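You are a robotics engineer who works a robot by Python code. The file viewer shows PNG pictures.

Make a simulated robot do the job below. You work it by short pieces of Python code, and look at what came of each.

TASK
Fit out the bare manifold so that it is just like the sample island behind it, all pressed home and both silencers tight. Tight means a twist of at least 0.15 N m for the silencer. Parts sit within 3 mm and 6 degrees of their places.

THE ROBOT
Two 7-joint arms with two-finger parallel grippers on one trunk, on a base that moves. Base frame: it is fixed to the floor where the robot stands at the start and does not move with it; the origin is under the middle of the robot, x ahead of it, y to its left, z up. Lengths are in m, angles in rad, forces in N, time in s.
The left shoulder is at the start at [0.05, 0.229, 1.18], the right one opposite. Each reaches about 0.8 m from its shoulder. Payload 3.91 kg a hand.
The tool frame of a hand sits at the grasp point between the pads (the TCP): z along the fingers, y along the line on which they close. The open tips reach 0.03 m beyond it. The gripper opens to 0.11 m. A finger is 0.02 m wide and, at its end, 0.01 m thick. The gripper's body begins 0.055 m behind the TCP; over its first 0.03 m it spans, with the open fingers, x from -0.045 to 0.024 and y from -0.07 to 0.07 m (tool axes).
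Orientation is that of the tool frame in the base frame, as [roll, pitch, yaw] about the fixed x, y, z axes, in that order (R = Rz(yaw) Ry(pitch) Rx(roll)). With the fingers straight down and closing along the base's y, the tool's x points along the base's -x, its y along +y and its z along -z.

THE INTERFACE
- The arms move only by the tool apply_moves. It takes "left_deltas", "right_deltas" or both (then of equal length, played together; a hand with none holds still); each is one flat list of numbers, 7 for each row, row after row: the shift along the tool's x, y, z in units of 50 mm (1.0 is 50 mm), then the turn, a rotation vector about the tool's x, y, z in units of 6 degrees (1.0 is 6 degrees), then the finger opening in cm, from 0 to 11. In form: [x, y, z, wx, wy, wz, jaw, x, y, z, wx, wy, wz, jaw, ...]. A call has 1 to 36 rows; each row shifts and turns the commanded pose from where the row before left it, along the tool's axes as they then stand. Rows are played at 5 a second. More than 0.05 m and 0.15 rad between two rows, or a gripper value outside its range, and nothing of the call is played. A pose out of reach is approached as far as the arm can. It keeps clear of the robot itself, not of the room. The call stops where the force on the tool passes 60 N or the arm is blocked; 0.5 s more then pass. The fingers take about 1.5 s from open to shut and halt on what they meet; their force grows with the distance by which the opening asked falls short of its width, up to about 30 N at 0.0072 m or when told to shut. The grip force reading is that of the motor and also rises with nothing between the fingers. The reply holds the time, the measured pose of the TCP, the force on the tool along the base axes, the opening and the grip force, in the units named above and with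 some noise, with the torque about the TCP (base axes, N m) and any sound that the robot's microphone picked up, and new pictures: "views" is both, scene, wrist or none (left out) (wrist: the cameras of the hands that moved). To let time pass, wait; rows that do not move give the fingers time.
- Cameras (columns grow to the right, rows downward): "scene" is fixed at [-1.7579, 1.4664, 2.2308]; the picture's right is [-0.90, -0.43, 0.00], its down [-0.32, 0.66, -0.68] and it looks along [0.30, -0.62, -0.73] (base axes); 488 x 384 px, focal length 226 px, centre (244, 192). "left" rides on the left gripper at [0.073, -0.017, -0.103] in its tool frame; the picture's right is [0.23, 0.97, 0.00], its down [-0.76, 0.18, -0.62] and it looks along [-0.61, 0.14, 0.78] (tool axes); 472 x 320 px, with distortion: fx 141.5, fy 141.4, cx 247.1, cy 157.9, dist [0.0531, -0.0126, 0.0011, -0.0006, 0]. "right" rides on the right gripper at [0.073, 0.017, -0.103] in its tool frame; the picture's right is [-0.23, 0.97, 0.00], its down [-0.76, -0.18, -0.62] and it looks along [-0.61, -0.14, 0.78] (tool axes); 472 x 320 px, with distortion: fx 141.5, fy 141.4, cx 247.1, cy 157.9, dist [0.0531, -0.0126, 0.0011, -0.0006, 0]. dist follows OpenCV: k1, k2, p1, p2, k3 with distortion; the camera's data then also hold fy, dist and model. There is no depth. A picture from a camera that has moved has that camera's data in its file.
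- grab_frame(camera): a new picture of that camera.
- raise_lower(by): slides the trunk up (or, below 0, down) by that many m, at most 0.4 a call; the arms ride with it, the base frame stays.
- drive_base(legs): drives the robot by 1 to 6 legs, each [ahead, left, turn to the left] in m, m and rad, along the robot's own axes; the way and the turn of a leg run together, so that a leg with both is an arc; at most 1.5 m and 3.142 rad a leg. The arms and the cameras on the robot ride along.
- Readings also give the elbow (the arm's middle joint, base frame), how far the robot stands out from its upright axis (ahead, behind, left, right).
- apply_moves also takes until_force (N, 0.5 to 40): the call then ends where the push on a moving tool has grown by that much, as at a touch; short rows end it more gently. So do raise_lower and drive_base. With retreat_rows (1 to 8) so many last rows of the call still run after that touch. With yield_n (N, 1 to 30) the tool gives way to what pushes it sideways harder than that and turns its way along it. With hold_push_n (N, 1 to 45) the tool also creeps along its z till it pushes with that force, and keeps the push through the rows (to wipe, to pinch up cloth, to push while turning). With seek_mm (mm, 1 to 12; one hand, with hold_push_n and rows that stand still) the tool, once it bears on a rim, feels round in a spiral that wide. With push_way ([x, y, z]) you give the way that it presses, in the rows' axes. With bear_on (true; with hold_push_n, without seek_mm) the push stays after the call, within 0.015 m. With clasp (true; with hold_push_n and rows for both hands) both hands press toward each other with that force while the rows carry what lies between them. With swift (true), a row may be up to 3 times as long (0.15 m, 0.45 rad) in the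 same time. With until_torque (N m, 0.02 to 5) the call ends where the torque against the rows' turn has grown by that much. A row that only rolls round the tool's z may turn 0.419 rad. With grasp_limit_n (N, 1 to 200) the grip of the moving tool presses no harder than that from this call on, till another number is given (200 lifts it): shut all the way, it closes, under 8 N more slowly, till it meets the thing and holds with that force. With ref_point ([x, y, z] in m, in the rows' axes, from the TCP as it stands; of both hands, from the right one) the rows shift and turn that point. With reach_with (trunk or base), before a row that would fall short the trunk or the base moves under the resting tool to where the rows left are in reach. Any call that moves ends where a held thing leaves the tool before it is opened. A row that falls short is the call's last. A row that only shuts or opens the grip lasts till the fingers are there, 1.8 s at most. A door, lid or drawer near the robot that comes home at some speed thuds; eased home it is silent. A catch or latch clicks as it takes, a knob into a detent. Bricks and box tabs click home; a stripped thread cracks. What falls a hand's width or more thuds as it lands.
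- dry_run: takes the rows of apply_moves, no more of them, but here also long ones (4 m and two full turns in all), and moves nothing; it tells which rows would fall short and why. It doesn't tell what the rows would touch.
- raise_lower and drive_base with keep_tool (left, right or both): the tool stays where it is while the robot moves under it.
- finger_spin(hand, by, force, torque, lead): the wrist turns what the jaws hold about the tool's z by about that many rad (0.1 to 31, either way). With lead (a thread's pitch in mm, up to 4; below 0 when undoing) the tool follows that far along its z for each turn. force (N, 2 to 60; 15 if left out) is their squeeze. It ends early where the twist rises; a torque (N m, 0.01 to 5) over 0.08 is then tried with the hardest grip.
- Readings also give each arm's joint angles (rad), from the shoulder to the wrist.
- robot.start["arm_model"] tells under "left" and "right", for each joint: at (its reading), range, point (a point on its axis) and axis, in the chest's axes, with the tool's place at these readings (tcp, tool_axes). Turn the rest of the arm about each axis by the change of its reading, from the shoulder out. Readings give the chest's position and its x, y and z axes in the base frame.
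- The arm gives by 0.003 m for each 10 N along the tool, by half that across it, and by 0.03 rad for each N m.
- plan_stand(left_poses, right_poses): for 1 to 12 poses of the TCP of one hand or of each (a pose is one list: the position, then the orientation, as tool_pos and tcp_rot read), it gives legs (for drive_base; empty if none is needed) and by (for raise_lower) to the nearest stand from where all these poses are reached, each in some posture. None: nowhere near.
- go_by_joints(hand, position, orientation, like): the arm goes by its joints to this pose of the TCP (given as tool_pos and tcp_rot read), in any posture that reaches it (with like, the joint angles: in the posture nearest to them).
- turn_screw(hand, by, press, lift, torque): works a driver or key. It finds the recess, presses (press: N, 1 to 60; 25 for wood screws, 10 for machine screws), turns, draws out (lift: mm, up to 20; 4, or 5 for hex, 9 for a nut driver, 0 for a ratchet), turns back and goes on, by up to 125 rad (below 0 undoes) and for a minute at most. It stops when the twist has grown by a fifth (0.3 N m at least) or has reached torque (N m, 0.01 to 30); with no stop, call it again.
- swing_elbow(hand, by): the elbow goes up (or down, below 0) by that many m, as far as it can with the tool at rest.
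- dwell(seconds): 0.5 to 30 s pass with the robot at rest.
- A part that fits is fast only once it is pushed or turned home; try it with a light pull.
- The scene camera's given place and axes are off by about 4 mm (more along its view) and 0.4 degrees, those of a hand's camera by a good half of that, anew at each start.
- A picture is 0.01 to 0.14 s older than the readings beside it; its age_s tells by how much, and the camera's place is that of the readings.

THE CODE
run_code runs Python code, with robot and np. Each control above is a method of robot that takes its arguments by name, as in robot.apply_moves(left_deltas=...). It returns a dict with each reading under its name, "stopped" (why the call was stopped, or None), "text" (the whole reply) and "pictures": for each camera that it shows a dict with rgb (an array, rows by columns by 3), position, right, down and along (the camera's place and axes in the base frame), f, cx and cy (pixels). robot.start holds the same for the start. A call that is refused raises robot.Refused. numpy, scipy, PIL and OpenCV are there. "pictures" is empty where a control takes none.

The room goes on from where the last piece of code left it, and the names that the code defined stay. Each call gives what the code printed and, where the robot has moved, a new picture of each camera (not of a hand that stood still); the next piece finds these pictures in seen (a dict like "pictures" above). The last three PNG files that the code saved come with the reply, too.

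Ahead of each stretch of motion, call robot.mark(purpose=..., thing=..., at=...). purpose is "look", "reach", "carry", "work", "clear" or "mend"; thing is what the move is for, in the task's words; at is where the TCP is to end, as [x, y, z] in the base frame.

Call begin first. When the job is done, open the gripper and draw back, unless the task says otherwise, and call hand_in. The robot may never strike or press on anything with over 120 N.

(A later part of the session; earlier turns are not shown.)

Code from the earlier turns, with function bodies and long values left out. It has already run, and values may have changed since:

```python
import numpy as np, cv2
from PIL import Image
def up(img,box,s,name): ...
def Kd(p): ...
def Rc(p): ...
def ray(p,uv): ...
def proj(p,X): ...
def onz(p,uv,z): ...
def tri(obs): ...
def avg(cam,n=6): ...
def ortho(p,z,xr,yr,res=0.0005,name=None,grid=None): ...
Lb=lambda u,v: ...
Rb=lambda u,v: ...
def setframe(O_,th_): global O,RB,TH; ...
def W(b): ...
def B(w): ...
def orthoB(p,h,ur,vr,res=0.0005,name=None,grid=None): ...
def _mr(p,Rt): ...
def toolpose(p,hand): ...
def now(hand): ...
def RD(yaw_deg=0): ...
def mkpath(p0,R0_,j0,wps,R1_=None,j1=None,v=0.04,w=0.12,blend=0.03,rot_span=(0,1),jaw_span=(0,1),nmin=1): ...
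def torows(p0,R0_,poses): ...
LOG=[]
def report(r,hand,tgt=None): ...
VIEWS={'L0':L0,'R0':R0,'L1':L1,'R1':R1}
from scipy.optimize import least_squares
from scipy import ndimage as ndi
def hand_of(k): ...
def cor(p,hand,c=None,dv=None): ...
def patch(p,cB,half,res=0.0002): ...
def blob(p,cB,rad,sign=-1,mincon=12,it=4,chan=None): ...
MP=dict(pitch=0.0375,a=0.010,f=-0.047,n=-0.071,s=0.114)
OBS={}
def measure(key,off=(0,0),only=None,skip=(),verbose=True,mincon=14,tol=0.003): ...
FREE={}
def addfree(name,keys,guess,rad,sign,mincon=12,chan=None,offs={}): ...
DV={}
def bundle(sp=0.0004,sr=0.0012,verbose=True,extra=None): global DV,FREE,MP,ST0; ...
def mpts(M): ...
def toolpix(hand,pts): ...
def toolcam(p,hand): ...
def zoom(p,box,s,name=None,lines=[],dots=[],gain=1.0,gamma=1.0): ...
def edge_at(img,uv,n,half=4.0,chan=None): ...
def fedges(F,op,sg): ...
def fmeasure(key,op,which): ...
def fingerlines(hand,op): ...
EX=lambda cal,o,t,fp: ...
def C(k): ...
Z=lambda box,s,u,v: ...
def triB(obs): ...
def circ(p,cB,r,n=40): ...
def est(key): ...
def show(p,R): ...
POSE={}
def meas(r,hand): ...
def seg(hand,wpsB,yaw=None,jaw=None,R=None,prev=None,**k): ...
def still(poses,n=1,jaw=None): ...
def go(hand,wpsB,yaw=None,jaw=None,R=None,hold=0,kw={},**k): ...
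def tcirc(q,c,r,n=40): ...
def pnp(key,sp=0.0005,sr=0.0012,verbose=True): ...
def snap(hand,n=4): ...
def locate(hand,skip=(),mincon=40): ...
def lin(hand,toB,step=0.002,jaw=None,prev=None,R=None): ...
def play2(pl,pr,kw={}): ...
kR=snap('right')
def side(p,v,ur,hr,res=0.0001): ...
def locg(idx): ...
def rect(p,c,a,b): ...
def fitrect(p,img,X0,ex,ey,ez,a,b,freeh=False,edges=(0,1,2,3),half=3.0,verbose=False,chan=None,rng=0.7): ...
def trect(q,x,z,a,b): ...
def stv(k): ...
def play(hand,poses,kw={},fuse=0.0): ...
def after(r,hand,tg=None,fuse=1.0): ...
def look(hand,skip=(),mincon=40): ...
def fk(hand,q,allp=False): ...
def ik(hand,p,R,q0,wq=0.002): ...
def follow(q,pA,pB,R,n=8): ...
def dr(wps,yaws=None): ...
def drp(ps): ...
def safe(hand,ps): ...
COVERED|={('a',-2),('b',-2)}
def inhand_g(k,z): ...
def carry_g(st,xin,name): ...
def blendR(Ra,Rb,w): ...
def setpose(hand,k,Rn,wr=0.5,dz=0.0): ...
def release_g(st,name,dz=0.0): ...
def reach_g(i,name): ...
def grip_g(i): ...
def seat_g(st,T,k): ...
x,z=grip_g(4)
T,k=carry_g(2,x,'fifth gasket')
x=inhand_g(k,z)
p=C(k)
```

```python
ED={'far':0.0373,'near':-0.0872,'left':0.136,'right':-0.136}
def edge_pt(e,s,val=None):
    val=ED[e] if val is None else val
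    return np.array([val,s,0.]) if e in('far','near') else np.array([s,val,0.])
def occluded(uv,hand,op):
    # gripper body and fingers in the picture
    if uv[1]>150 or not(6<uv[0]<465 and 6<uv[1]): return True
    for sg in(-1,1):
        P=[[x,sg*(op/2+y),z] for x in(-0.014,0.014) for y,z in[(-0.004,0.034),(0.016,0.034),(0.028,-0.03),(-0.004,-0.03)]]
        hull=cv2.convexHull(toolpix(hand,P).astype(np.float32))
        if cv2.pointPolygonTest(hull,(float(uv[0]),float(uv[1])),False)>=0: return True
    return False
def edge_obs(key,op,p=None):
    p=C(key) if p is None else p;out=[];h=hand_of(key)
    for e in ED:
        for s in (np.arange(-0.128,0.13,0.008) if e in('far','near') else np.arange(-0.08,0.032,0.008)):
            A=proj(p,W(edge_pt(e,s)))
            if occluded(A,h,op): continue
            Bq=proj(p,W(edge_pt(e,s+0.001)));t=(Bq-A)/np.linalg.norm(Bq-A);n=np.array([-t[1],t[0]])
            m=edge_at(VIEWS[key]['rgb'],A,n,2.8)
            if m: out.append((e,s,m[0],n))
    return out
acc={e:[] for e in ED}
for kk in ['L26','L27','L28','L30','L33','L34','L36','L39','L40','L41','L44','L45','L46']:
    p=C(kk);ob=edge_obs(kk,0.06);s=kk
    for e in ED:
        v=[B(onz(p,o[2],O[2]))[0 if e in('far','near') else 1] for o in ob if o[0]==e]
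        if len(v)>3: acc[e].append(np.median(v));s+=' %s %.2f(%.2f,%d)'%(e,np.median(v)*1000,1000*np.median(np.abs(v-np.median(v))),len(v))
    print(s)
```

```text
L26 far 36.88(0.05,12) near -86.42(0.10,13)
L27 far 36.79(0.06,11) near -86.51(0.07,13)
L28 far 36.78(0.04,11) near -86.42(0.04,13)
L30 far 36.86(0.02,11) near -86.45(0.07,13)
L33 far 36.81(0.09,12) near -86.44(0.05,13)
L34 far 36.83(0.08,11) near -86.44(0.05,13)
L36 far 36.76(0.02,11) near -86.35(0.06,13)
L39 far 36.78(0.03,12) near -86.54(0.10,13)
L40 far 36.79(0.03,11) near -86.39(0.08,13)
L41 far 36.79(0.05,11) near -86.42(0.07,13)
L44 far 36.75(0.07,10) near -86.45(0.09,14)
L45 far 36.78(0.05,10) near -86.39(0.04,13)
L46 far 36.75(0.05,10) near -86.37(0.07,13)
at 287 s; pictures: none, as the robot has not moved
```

```python
ED['far']=0.03679;ED['near']=-0.08643
for kk,op in [('L24',0.056),('R6',0.024),('R7',0.024),('R8',0.024),('R15',0.024),('R16',0.024),('R11',0.038),('R19',0.038),('L1',0.11),('L0',0.11)]:
    p=C(kk);ob=edge_obs(kk,op);s=kk
    for e in ED:
        v=[B(onz(p,o[2],O[2]))[0 if e in('far','near') else 1] for o in ob if o[0]==e]
        if len(v)>3: s+=' %s %.2f(%.2f,%d)'%(e,np.median(v)*1000,1000*np.median(np.abs(v-np.median(v))),len(v))
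    print(s)
ED['left']=0.1357;ED['right']=-0.1357
def pnpe(key,op,sp=0.0009,sr=0.0015,use=('far','near','left')):
    h=hand_of(key);pts=mpts(MP);pts.update(FREE)
    ns=[n for n in OBS[key] if n in pts]
    X=W(np.array([pts[n] for n in ns]).reshape(-1,3));uv=np.array([OBS[key][n] for n in ns]).reshape(-1,2)
    for it in range(2):
        eo=[o for o in edge_obs(key,op) if o[0] in use]
        XE=W(np.array([edge_pt(o[0],o[1]) for o in eo]).reshape(-1,3));UE=np.array([o[2] for o in eo]).reshape(-1,2);NE=np.array([o[3] for o in eo]).reshape(-1,2)
        sg=np.array([0.25 if o[0] in('far','near') else 0.6 for o in eo])
        def f(dv):
            p=cor(VIEWS[key],h,dv=dv)
            return np.r_[((proj(p,X)-uv)/0.12).ravel() if len(ns) else [],((proj(p,XE)-UE)*NE).sum(1)/sg if len(eo) else [],dv[:3]/sp,dv[3:]/sr]
        s=least_squares(f,DV.get(key,np.zeros(6)),x_scale=1e-3,loss='soft_l1',f_scale=1.0);DV[key]=s.x
    print(key,len(ns),'pts',len(eo),'edge; res',np.round(s.fun[:2*len(ns)]*0.12,2),'edge rms',np.sqrt(np.mean((s.fun[2*len(ns):-6]*sg)**2)).round(2) if len(eo) else None,'pose',*show(*est(key)))
    return est(key)
pnpe(k,0.056);
```

```text
L24 far 37.27(0.05,5) left 134.93(0.15,14)
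R6 near -86.81(0.03,30) left 135.26(0.06,10) right -134.93(0.03,6)
R7 near -86.75(0.05,27) left 135.30(0.03,9) right -134.59(0.01,4)
R8 near -86.77(0.02,26) left 135.18(0.09,9)
R15 far 36.80(0.08,21) near -86.69(0.03,6) right -135.08(0.09,10)
R16 far 36.82(0.05,20) near -86.62(0.03,6) right -134.95(0.05,9)
R11 far 37.07(0.04,15) near -86.22(0.05,13)
R19 far 37.15(0.03,24)
L1 far 36.89(0.26,30) near -87.04(0.17,23) left 135.63(0.21,13)
L0 near -87.57(0.25,30) left 135.07(0.15,8) right -135.65(0.20,4)
L49 2 pts 31 edge; res [ 0.2   0.    0.01 -0.37] edge rms 0.95 pose [-1.35 75.15 40.92] [ -0.03   0.14 -89.88]
at 287 s; pictures: none, as the robot has not moved
```

```python
ED['left']=0.13515;ED['right']=-0.135
pnpe(k,0.056)
def look(hand,skip=(),mincon=40):
    key=snap(hand)
    measure(key,skip=set(skip)|COVERED,verbose=False,mincon=mincon)
    pnp(key,verbose=False);t,Rt=pnpe(key,LOG[-1][hand+'_opening']); print('   vision-cmd',((B(t)-B(POSE[hand][0]))*1000).round(2))
    return key
T=[0.0003,stv(2)+0.00025]
k=seat_g(2,T,k)
```

```text
L49 2 pts 31 edge; res [ 0.22 -0.08  0.01 -0.52] edge rms 1.02 pose [-1.41 74.87 40.84] [ -0.02   0.17 -89.92]
left t 289.4 stop: stopped in row 9 (left hand): the force on the tool changed by as much as was asked; the commanded pose now lies on the row's line, as far along as the tool got meas [ 1.8  72.41 37.19] [ -0.02   0.   -90.08] F [0.2 0.4 0. ] M [ 0.04 -0.   -0.01] open 0.0558 grip 15.1 err [ 1.5  -1.8   9.69]
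    ["stopped in row 9 (left hand): the force on the tool changed by as much as was asked; the commanded pose now lies on the row's line, as far along as the tool got"]
L50 2 pts 32 edge; res [ 0.07 -0.01  0.02 -0.23] edge rms 0.75 pose [ 1.93 73.6  36.41] [  0.01   0.05 -89.93]
   vision-cmd [ 0.13  1.19 -0.78]
at 289 s; pictures: scene, left, a.png
```

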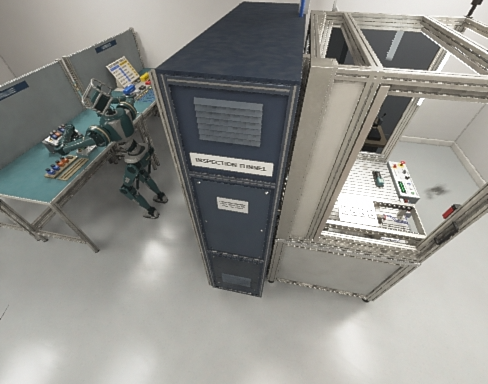

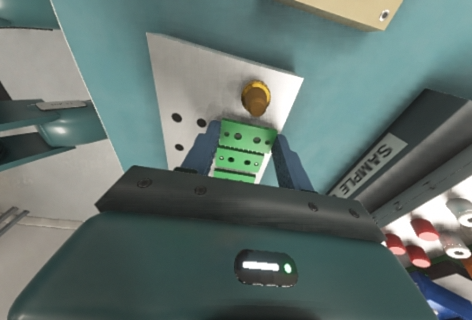

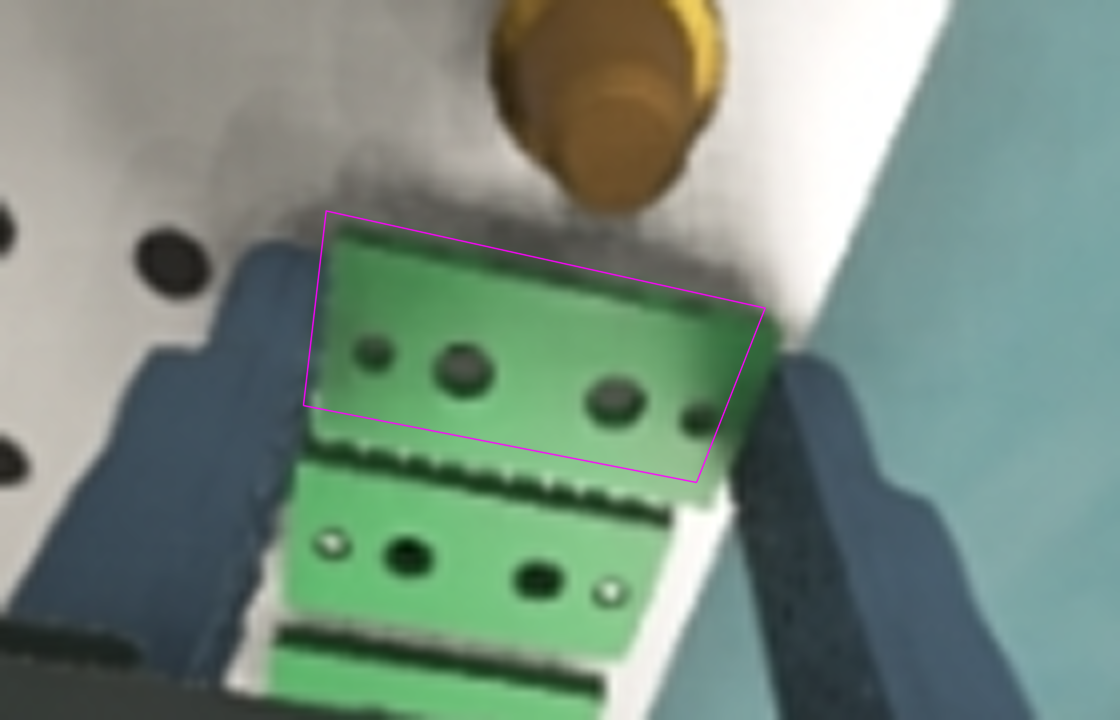

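```python
h=B(POSE['left'][0])[2]
robot.mark(purpose='carry',thing='fifth gasket',at=list(W([0,stv(2),0.031])))
ps=still(lin('left',[0.0003,stv(2)+0.0002,h],0.0005),4)
r=play('left',ps,kw=dict(hold_push_n=4))
k=look('left',skip=[('a',2),('b',2),('f',2)])
setpose('left',k,RD(-90))
zoom(VIEWS[k],(180,90,320,180),8,'a.png',[rect(C(k),[0,stv(2),0.0053],0.028,0.014)])
```

```text
left t 291.1 stop: None meas [-0.74 74.14 31.71] [ -0.07   0.02 -90.08] F [0.5 0.8 4.3] M [0.04 0.05 0.03] open 0.0558 grip 14.9 err [-1.04 -0.02 -4.71]
L51 2 pts 30 edge; res [ 0.09  0.06  0.03 -0.  ] edge rms 0.45 pose [-0.35 74.53 30.88] [ -0.12   0.03 -89.83]
   vision-cmd [ 0.39  0.39 -0.82]
at 291 s; pictures: scene, left, a.png
```

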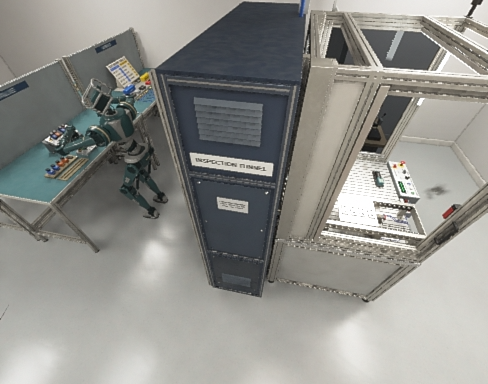

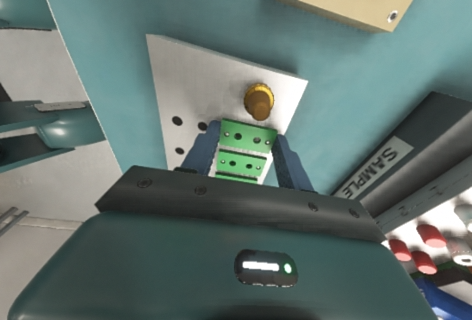

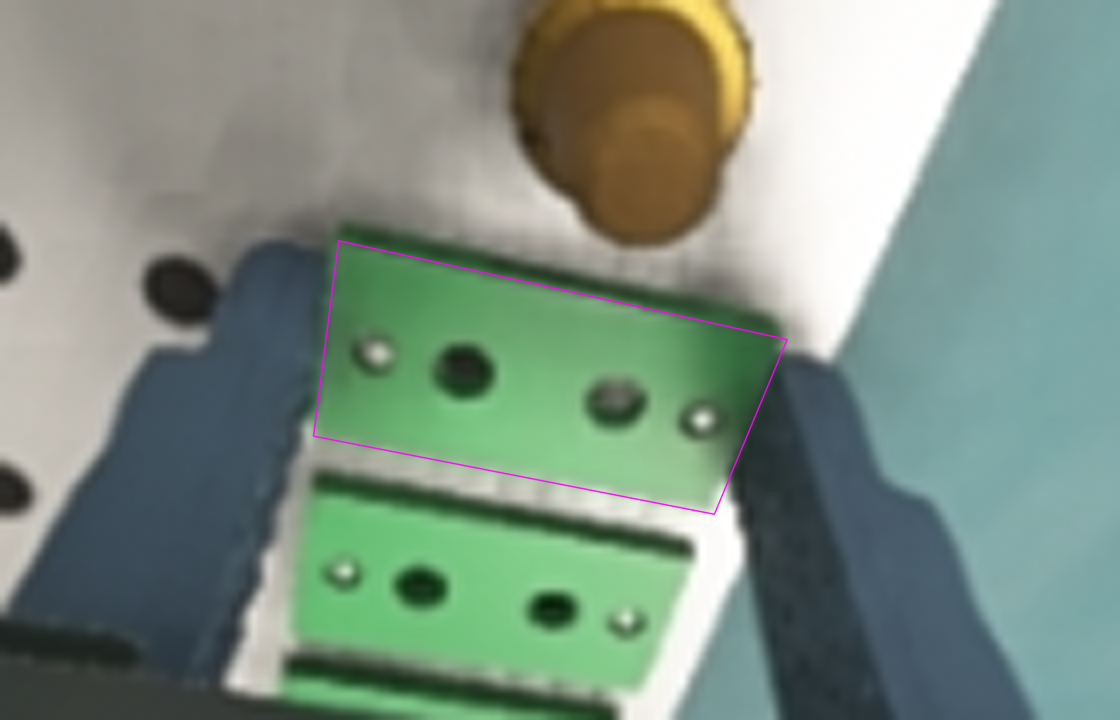

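```python
a=zoom(VIEWS['L20'],(300,0,472,165),6);b=zoom(VIEWS['L37'],(300,50,472,215),6)
Image.fromarray(a).save('a.png');Image.fromarray(b).save('b.png')
zoom(VIEWS['R6'],(300,70,472,175),7,'c.png')
# buttons
for i in range(4):
    g=[0.021,0.27+0.055*i,0.027]
    obs=[]
    for kk in ['L1','L0','L20','L22','L31','L37','L42','L47','R6','R7']:
        p=C(kk);uv=proj(p,W(g))
        if not(8<uv[0]<464 and 8<uv[1]<200): continue
        x0,y0=(uv+0.5).astype(int);R_=14 if kk not in('L0','L1') else 5
        im=VIEWS[kk]['rgb'][max(0,y0-R_):y0+R_+1,max(0,x0-R_):x0+R_+1].astype(float).min(-1)
        if im.max()<190: continue
        w=np.clip(im-0.8*im.max(),0,0.12*im.max());lab,n=ndi.label(w>0)
        if n!=1: continue
        cy,cx=ndi.center_of_mass(w);obs.append((kk,np.array([cx+max(0,x0-R_),cy+max(0,y0-R_)])))
    print(i,[o[0] for o in obs],triB(obs) if len(obs)>1 else None)
```

```text
0 ['L0', 'L20', 'L22', 'L31', 'R6', 'R7'] (array([ 20.7, 270. ,  22.4]), [array([-0.2,  0.2]), array([-0.5,  0.1]), array([-0., -0.]), array([ 0.5, -0. ]), array([ 0.4, -0.1]), array([ 0.3, -0.6])])
1 ['L1', 'L0', 'L20', 'L31', 'L37'] (array([ 20. , 324.7,  23. ]), [array([0.1, 0.1]), array([-0. , -0.1]), array([-0.8,  0.2]), array([0.3, 0.1]), array([0.3, 0.2])])
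2 ['L1', 'L0', 'L37', 'L42'] (array([ 19.9, 379.4,  23.3]), [array([ 0.2, -0.2]), array([-0.2,  0. ]), array([0.6, 0.4]), array([0.2, 0.3])])
3 ['L1', 'L0', 'L42', 'L47'] (array([ 19.7, 434.3,  23.5]), [array([ 0. , -0.1]), array([-0. ,  0.1]), array([ 0.8, -0. ]), array([-0.4, -0.1])])
at 291 s; pictures: a.png, b.png, c.png
```

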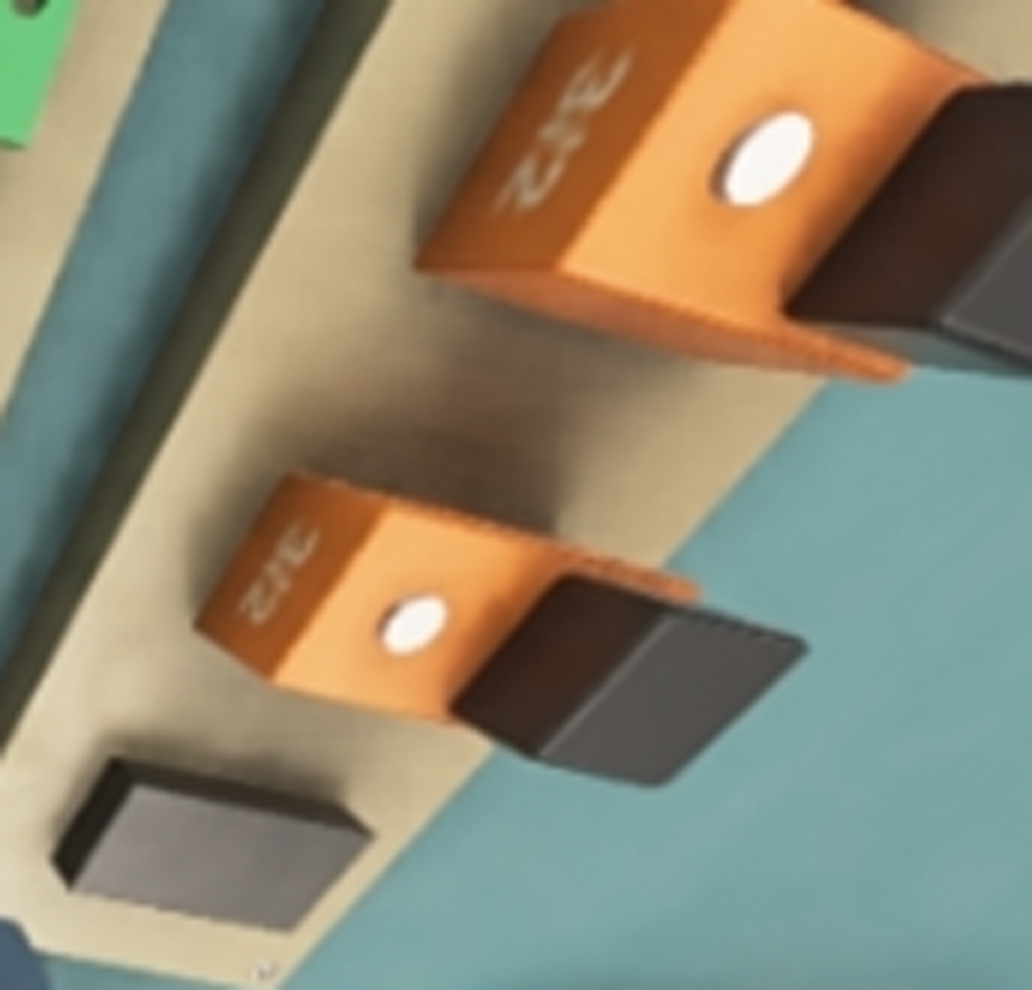

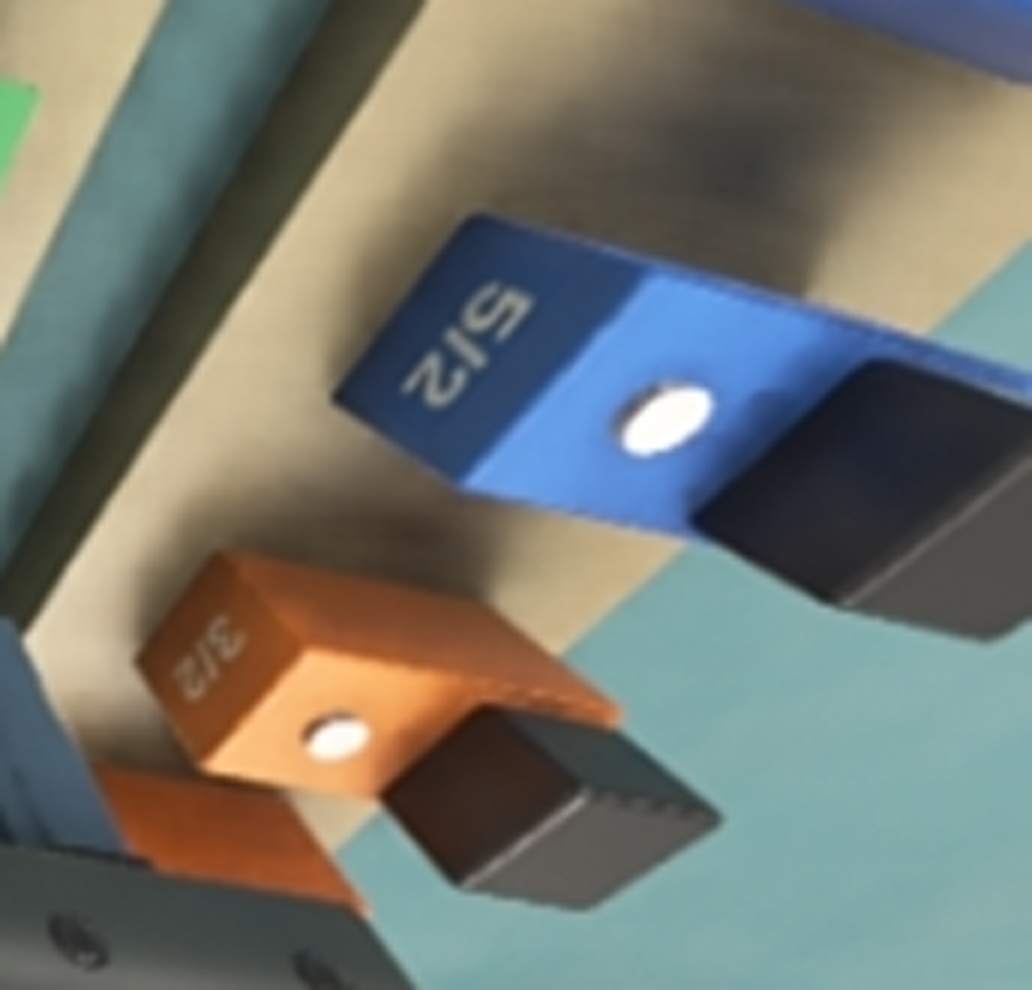

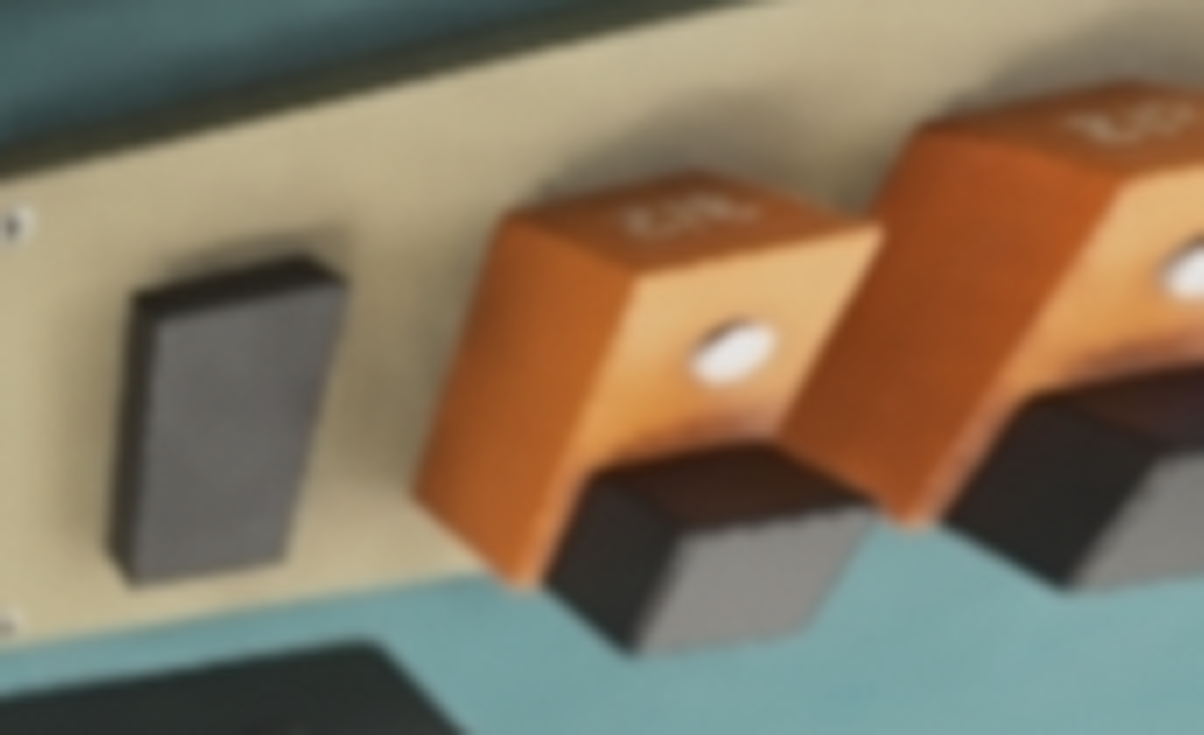

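```python
bA=(300,0);bC=(300,70)
for nm,a_,c_ in [('bot near -v',(194,627),(507,213)),('bot near +v',(290,472),(697,170)),('top near -v',(271,681),(637,277)),('top near +v',(386,508),(886,224)),('sol base near -v',(450,711),(592,472)),('sol base near +v',(570,574),(768,442)),('sol top near -v',(537,760),(684,538)),('sol top near +v',(678,612),(877,503)),('sol top far -v',(660,789),(633,658)),('sol top far +v',(809,645),(803,626)),
  ('bl top near -v',(70,889),(158,319)),('bl top near +v',(134,782),(348,284)),('bl top far +v',(374,835),(285,561)),('bl top far -v',(291,933),(134,587)),('bl bot near -v',(51,857),(131,294)),('bl bot near +v',(113,757),(301,256))]:
    print(nm,triB([('L20',Z(bA,6,*a_)),('R6',Z(bC,7,*c_))]))
for h in [0.021,0.022]: print(B(onz(C('L20'),Z(bA,6,702,592),O[2]+h)),B(onz(C('R6'),Z(bC,7,515,592),O[2]+h)))
print(B(onz(C('R6'),Z(bC,7,413,493),O[2]-0.0135)))
```

```text
bot near -v (array([  7.6, 256.7,  -8.4]), [array([-0.1, -0. ]), array([0. , 0.1])])
bot near +v (array([  8.2, 283.5,  -9.7]), [array([-0.4, -0.1]), array([0.1, 0.4])])
top near -v (array([  8.4, 256.4,  18.2]), [array([-0.3, -0.1]), array([0.1, 0.3])])
top near +v (array([  6.9, 283.3,  19.5]), [array([-0., -0.]), array([0., 0.])])
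sol base near -v (array([ 38.4, 258.9,  21.3]), [array([-0.2, -0. ]), array([0.1, 0.1])])
sol base near +v (array([ 38.3, 281.3,  21.6]), [array([-0.4, -0.1]), array([0.1, 0.2])])
sol top near -v (array([ 39.1, 258.7,  38.8]), [array([-0.7, -0.2]), array([0.2, 0.5])])
sol top near +v (array([ 38.7, 281.2,  38.8]), [array([-1.2, -0.3]), array([0.4, 0.7])])
sol top far -v (array([ 60.4, 258.9,  39.9]), [array([-0.1, -0. ]), array([0. , 0.1])])
sol top far +v (array([ 60.3, 281.5,  39. ]), [array([-0.8, -0.2]), array([0.3, 0.5])])
bl top near -v (array([  7.8, 201.3,   2.7]), [array([-0.4, -0.1]), array([0.1, 0.4])])
bl top near +v (array([  7.8, 228.4,   2.7]), [array([0.2, 0.1]), array([-0.1, -0.2])])
bl top far +v (array([ 61.7, 228.5,   3.5]), [array([-0.3, -0.1]), array([0.1, 0.2])])
bl top far -v (array([ 62. , 202. ,   3.8]), [array([-0.4, -0.2]), array([0.1, 0.3])])
bl bot near -v (array([  8. , 201.7,  -9.8]), [array([0., 0.]), array([-0., -0.])])
bl bot near +v (array([  8.2, 228.1, -10. ]), [array([-0.2, -0. ]), array([0. , 0.2])])
[0.06089204 0.28334277 0.021     ] [0.06127603 0.25514753 0.021     ]
[0.05974569 0.28338272 0.022     ] [0.06029511 0.25425174 0.022     ]
[ 0.0640973   0.25975633 -0.0135    ]
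at 291 s; pictures: none, as the robot has not moved
```

```python
release_g(2,'fifth gasket',dz=-0.0015)
VP=[(0.035,0.270),(0.035,0.3248),(0.035,0.3795),(0.035,0.4343)];BL=(0.035,0.215)
def box(p,c,a,b,h0,h1,frame=None):
    Ls=[rect(p,[c[0],c[1],h],a,b) for h in(h0,h1)]
    Ls+=[np.array([Ls[0][i],Ls[1][i]]) for i in range(4)]
    return Ls
def reach_v(P,hg,name):
    c=B(POSE['left'][0])
    robot.mark(purpose='reach',thing=name,at=list(W([*P,hg])))
    ps=seg('left',[[c[0],c[1],0.108],[*P,0.108],[*P,hg+0.001]],yaw=-90,jaw=6.8,v=0.04,blend=0.03)
    r=play('left',safe('left',still(ps,2)));print(r['left_joint angles'])
    return snap('left')
k=reach_v(VP[0],0.030,'orange 3/2 valve')
DV[k]=np.zeros(6);p=C(k)
zoom(VIEWS[k],(170,20,330,185),7,'b.png',box(p,VP[0],0.0272,0.0137,-0.0105,0.0205)+box(p,VP[1],0.0272,0.0137,-0.0105,0.0205))
print(show(*est(k)))
```

```text
left t 292.1 stop: None meas [-0.79 74.09 31.71] [ -0.06   0.01 -90.08] F [0.3 0.4 0.1] M [-0.   -0.02  0.01] open 0.0658 grip 0.1 err [-0.44 -0.44  0.83]
L52 1 pts 29 edge; res [0.09 0.05] edge rms 0.37 pose [-0.43 74.47 30.95] [ -0.1    0.03 -89.92]
   vision-cmd [-0.08 -0.06  0.07]
placed gasket [-0.38  0.04 -0.3   5.41]
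left t 295.2 stop: None meas [ 34.88 269.04  30.67] [  0.    -0.15 -90.25] F [ 0.2 -0.8  0. ] M [ 0.07  0.03 -0.03] open 0.0679 grip 0.1 err [-0.12 -0.96 -0.33]
[1.213, 0.873, -1.274, 1.609, 1.346, -1.597, -0.874]
(array([ 35.4 , 269.04,  30.69]), array([  0.04,  -0.19, -90.22]))
at 295 s; pictures: scene, left, a.png, b.png
```

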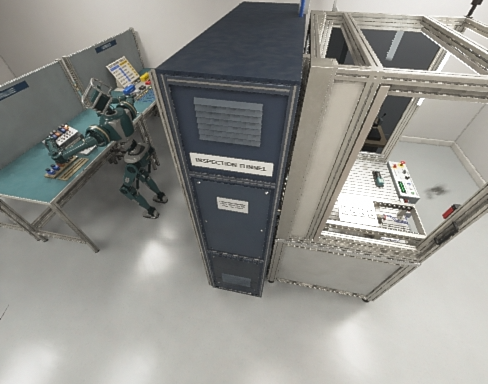

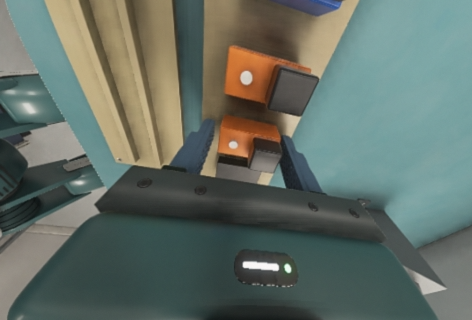

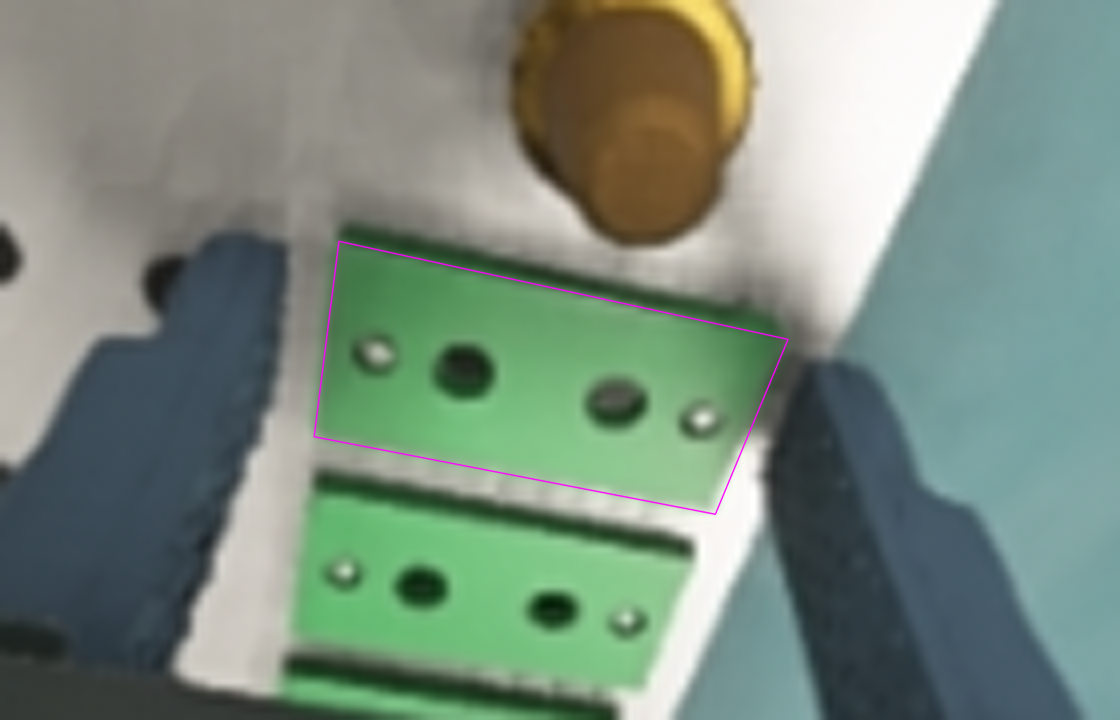

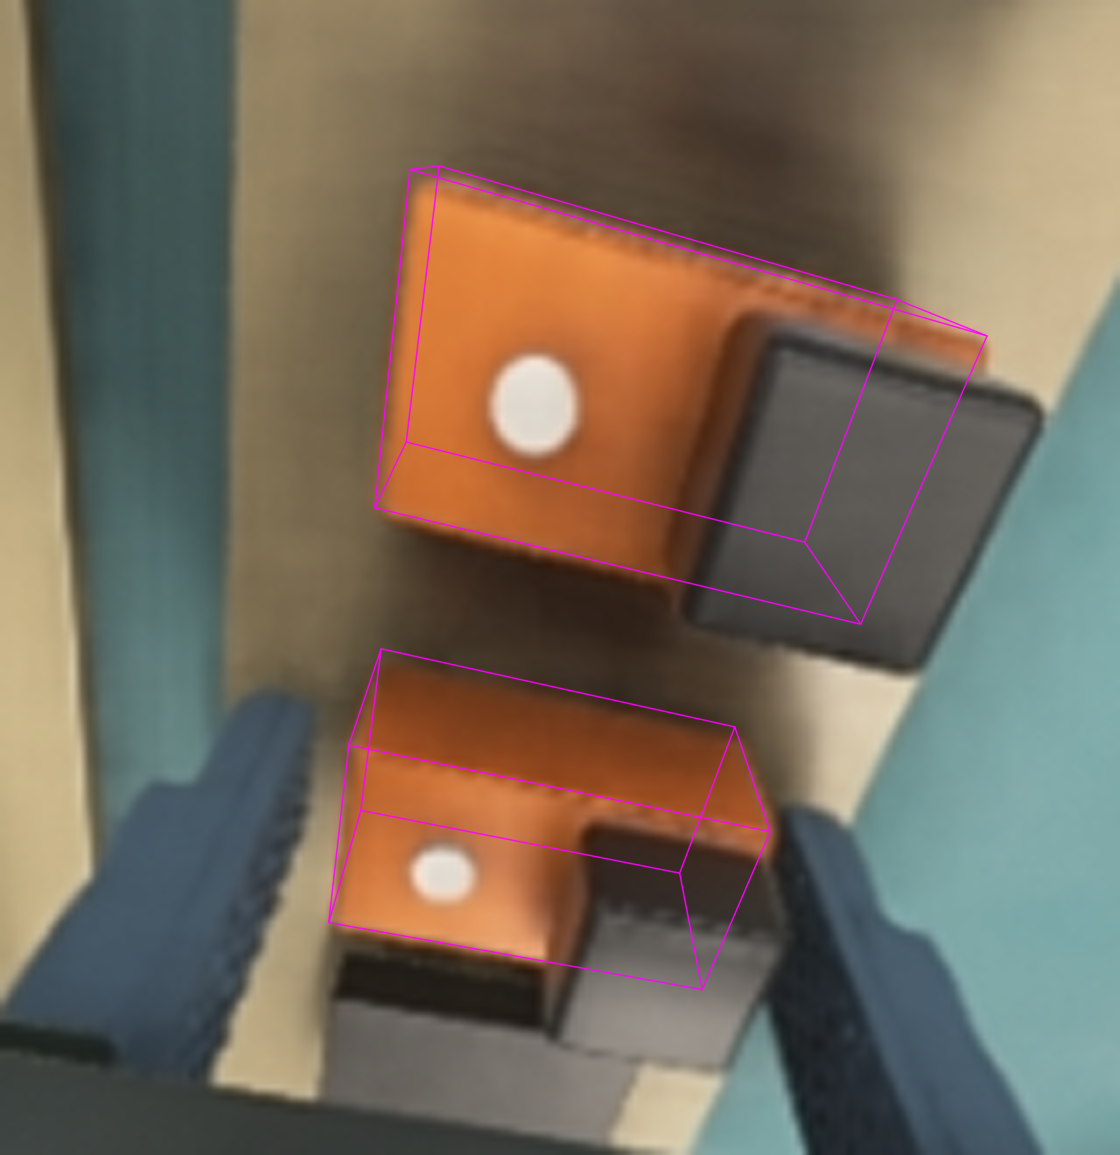

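```python
for i in range(4): FREE[('q',i)]=np.array([0.020,VP[i][1],0.023])
def buttons(key,idx,verbose=True):
    p=C(key);OBS.setdefault(key,{})
    for i in idx:
        uv=proj(p,W(FREE[('q',i)]))
        if not(8<uv[0]<464 and 8<uv[1]<165): continue
        b=blob(p,FREE[('q',i)],0.0075,1,60,chan=[0,0.5,0.5] if i<2 else [0.7,0.3,0])
        if b and abs(b[3]-0.0082)<0.0012 and np.linalg.norm(b[0]-FREE[('q',i)])<0.004:
            OBS[key][('q',i)]=b[1]
            if verbose: print(key,i,(b[0]*1000).round(2),round(b[2]),round(b[3]*1000,1))
for kk in ['L1','L20','L22','L31','L37','L42','L47','R6','R7',k]: buttons(kk,range(4))
keep=set(['L0','L1','R0','R1','R2','R6','R7','R10','R11','R15','R19','R21','L20','L22','L24','L26','L27','L31','L33','L37','L39','L42','L44','L47',k])
ALLOBS=dict(OBS);OBS={a:b for a,b in OBS.items() if a in keep};DVold=dict(DV)
det=bundle(sp=0.0008,extra=EX)
DV={**DVold,**DV};OBS={**ALLOBS,**OBS}
for i in range(4): print(FREE[('q',i)]*1000)
print(show(*est(k)))
```

```text
L1 1 [ 20.6  324.71  23.  ] 91 7.9
L1 2 [ 20.21 379.28  23.  ] 139 8.3
L1 3 [ 20.25 434.12  23.  ] 124 8.1
L20 0 [ 20.84 270.09  23.  ] 118 8.1
L20 1 [ 20.61 324.88  23.  ] 127 8.1
L22 0 [ 20.33 269.93  23.  ] 132 8.3
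L31 1 [ 19.98 324.58  23.  ] 133 8.1
L37 2 [ 19.77 379.38  23.  ] 161 8.3
L42 3 [ 19.9  433.94  23.  ] 153 8.4
R6 0 [ 20.75 269.09  23.  ] 98 8.0
R7 0 [ 21.26 269.33  23.  ] 101 8.1
L53 0 [ 21.79 269.37  23.  ] 127 7.9
L53 1 [ 21.94 324.19  23.  ] 139 8.0
left [ 0.03  0.19  1.99  0.29 -1.4   0.39] +- [0.16 0.16 0.2  0.89 1.09 0.82]
right [-2.26  2.91  1.57 -2.06 -3.33 -1.92] +- [0.13 0.12 0.19 0.57 0.76 0.78]
O [0.45721 0.43976 0.88935] shift [-0.38 -0.27  0.19] +- [0.21 0.22 0.28 0.75] 14.054 {'pitch': np.float64(36.95), 'a': np.float64(9.96), 'f': np.float64(-46.87), 'n': np.float64(-70.81), 's': np.float64(112.93), 'su': np.float64(-0.13)} st [-0.39 -0.53 -0.47]
L0 33 rms 0.057 [-0.09 -0.12  0.08  0.36  0.07 -0.57]
L1 32 rms 0.049 [ 0.96  0.43  1.39 -0.37 -0.28 -3.17]
R1 29 rms 0.071 [ 1.34  0.39  1.07  0.7  -1.17  0.24]
R0 22 rms 0.07 [ 0.1   0.13 -1.71 -0.62 -0.3   0.52]
R2 12 rms 0.056 [-0.73 -0.52  0.32 -0.22  0.14 -0.89]
R6 16 rms 0.055 [ 0.69 -0.48  1.04 -0.15  1.1  -1.49]
R7 16 rms 0.097 [-0.23 -0.04 -0.21  0.66  1.37  0.27]
R10 8 rms 0.065 [-0.39 -1.71  0.48  0.3  -0.3   1.32]
R11 14 rms 0.038 [-0.15 -0.83  0.42  0.55  0.24  0.45]
R15 13 rms 0.04 [-1.32 -0.83 -0.49 -0.27 -0.39 -1.04]
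R19 17 rms 0.08 [-0.52  0.32 -0.49 -0.73 -0.66  1.27]
L20 6 rms 0.057 [ 0.39  0.58 -0.4   0.35  0.06 -1.45]
R21 10 rms 0.044 [ 0.41 -0.63  0.27 -0.22 -0.33  0.23]
L22 5 rms 0.032 [ 0.61 -0.11  0.28  0.17 -0.18 -0.04]
L24 7 rms 0.069 [-0.89  0.85 -0.43 -0.22  0.51  0.32]
L26 8 rms 0.07 [-0.06  0.59 -1.46  0.07 -0.04  1.06]
L27 7 rms 0.038 [ 0.73  0.25 -0.74  0.05 -0.15 -0.19]
L31 5 rms 0.052 [-0.31 -0.48  0.21 -0.32 -0.01  1.27]
L33 9 rms 0.063 [ 0.02  0.53 -0.02  0.07 -0.04  0.25]
L37 5 rms 0.024 [ 0.53 -0.58  0.28 -0.01 -0.01  0.16]
L39 9 rms 0.069 [ 0.2   1.08 -0.12  0.13 -0.16  1.06]
L42 5 rms 0.036 [-0.48  0.04 -0.19  0.13 -0.06 -0.52]
L44 6 rms 0.04 [ 0.16  0.75  0.35 -0.22  0.    0.05]
L47 2 rms 0.013 [-0.41 -0.22 -0.04 -0.01  0.   -0.04]
L53 2 rms 0.057 [-0.45  0.23 -0.2  -0.    0.    0.21]
[ 21.3593833  269.85661621  22.34142903]
[ 21.31346107 324.78939498  22.28436697]
[ 21.84546264 379.45767044  21.25048001]
[ 21.12465722 434.46080951  22.18512798]
(array([ 34.88, 269.71,  30.31]), array([  0.04,  -0.19, -90.09]))
at 295 s; pictures: none, as the robot has not moved
```

```python
VP=[(0.0357,0.2698),(0.0357,0.3247),(0.0357,0.3795),(0.0357,0.4344)];BL=(0.0357,0.215)
setpose('left',k,RD(-90))
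c=B(POSE['left'][0])
ps=[(W([c[0]+0.0004,c[1],c[2]]),RD(-90),6.2)]
r=play('left',still(ps,1,jaw=0.0),kw=dict(grasp_limit_n=200))
k=snap('left');DV[k]=np.zeros(6);buttons(k,[1]);pnp(k)
def button_tool(key,z,orange=True):
    p=C(key);t,Rt=est(key);g=B(t+Rt@np.array([0,-0.0144,z]))
    b=blob(p,g,0.0075,1,50,chan=[0,0.5,0.5] if orange else [0.7,0.3,0])
    q=toolcam(VIEWS[key],'left');v=ray(q,b[1]);X=q['position']+v*(z-q['position'][2])/v[2]
    print('button in tool',(X*1000).round(2),'dia',round(b[3]*1000,2));return X
zb=B(est(k)[0])[2]-0.0222
X=button_tool(k,zb)
q=toolcam(VIEWS[k],'left');x=np.array([X[0],0,0,0])
zoom(VIEWS[k],(180,90,320,180),10,'b.png',[trect(q,x,zb+0.002,0.0135,0.027),trect(q,x,zb+0.032,0.0135,0.027)])
```

```text
left t 296.3 stop: None meas [ 35.3  269.67  30.16] [ -0.07  -0.14 -90.14] F [-0.1  0.3 -0.7] M [0.   0.01 0.01] open 0.0555 grip 30.6 err [ 0.02 -0.04 -0.15]
L54 1 [ 21.77 324.46  22.28] 134 8.1
L54 1 pts rms 0.012 dv [-0.5   0.2  -0.06 -0.01  0.01  0.09] pose [ 35.34 270.    30.11] [  0.01  -0.16 -90.1 ]
button in tool [ -0.11 -13.92   7.91] dia 8.14
at 296 s; pictures: scene, left, b.png
```

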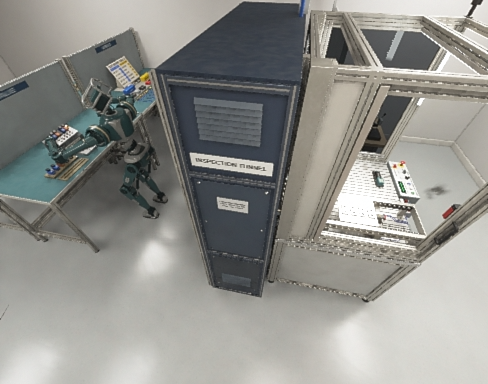

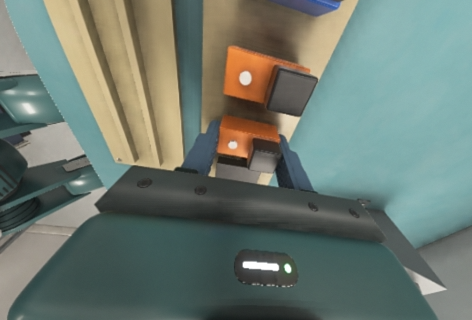

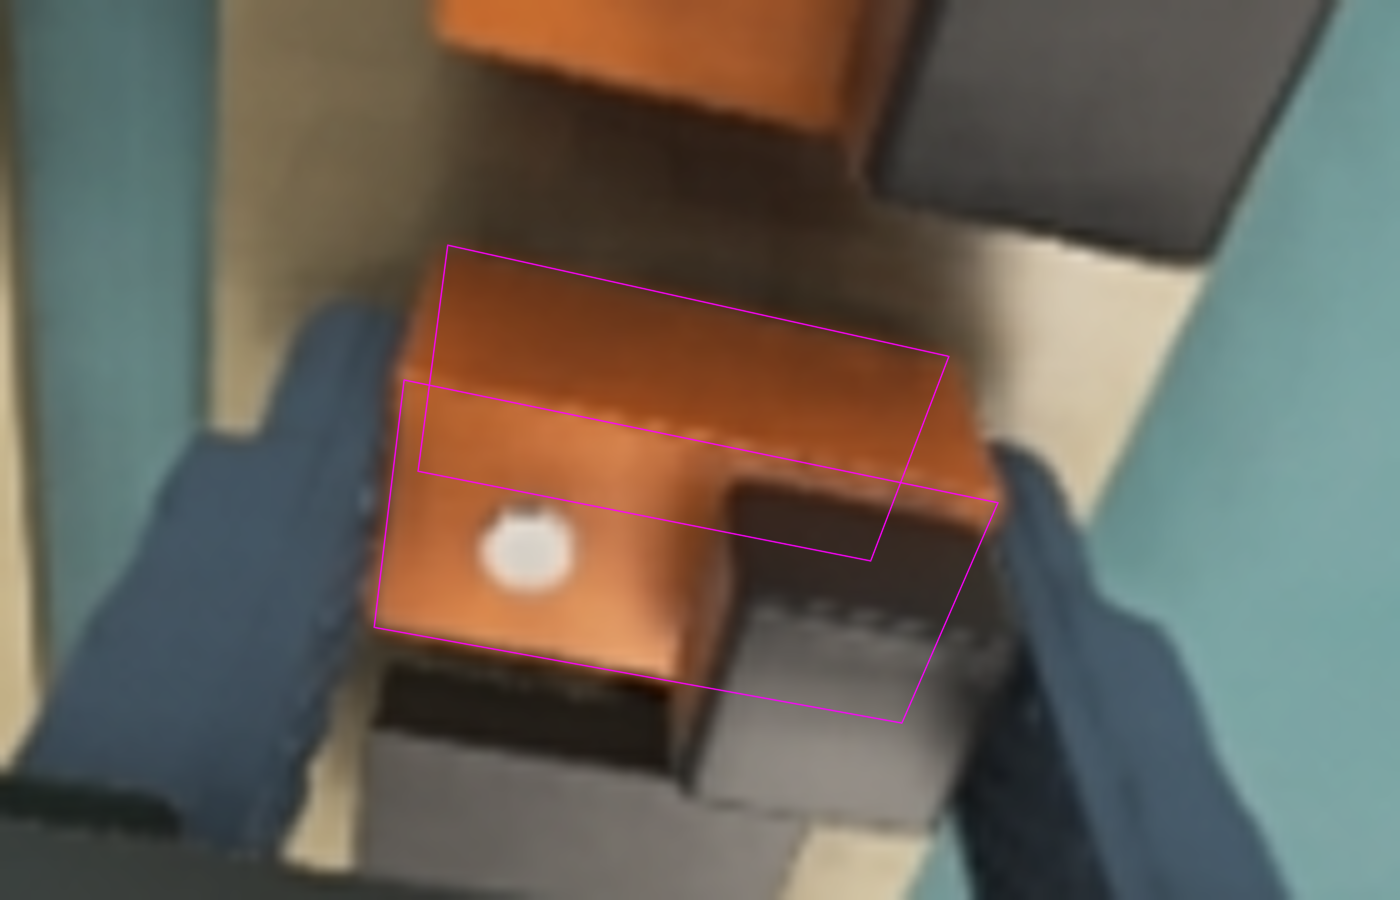

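```python
def carry_v(st,xin,name,hh,hc=0.104,hfin=0.0455):
    T=[0.0,stv(st)-xin]
    robot.mark(purpose='carry',thing=name,at=list(W(T+[hfin])))
    c=B(POSE['left'][0])
    ps=seg('left',[[c[0],c[1],c[2]+0.02]],v=0.015,nmin=2)
    ps=seg('left',[[c[0],c[1],hc],T+[hc],T+[hh]],yaw=-90,v=0.04,blend=0.025,prev=ps)
    r=play('left',safe('left',still(ps,3)))
    k=look('left',skip=[('f',st)])
    return T,k
T,k=carry_v(-2,-0.0001,'orange 3/2 valve',0.066)
X=button_tool(k,zb)
Rx=avg('right',8);pr=cor(Rx,'right',dv=DV[kR]);t,Rt=est(k)
uv=proj(pr,np.array([t+Rt@np.array([0,y,z]) for y in(-0.01,0.01) for z in(0.04,0.05,0.06)]));print(uv)
c=uv.mean(0).astype(int);bx=(max(0,c[0]-45),c[1]-40,min(472,c[0]+45),c[1]+40)
Image.fromarray(np.hstack([zoom(Rx,bx,9),zoom(Rx,bx,9,dots=uv)])).save('a.png')
zoom(VIEWS[k],(150,40,330,180),7,'b.png')
```

```text
left t 300.8 stop: None meas [ -0.5  -74.9   64.66] [ -0.13  -0.07 -90.12] F [ 0.6  0.2 -1.9] M [0.02 0.03 0.02] open 0.0555 grip 30.4 err [-0.5  -1.1  -1.34]
L55 4 pts 29 edge; res [ 0.01  0.04 -0.01  0.09  0.09 -0.07 -0.05 -0.04] edge rms 0.08 pose [  0.2  -73.74  64.77] [ -0.1   -0.02 -90.04]
   vision-cmd [ 0.2   0.06 -1.23]
button in tool [ -0.08 -13.84   7.91] dia 8.27
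[[441.83896813  91.5871304 ]
 [433.45716079  89.38761901]
 [425.7122141   87.39004783]
 [432.40923124 107.86886608]
 [424.8292819  105.18778011]
 [417.81181515 102.72694115]]
at 301 s; pictures: scene, left, a.png, b.png
```

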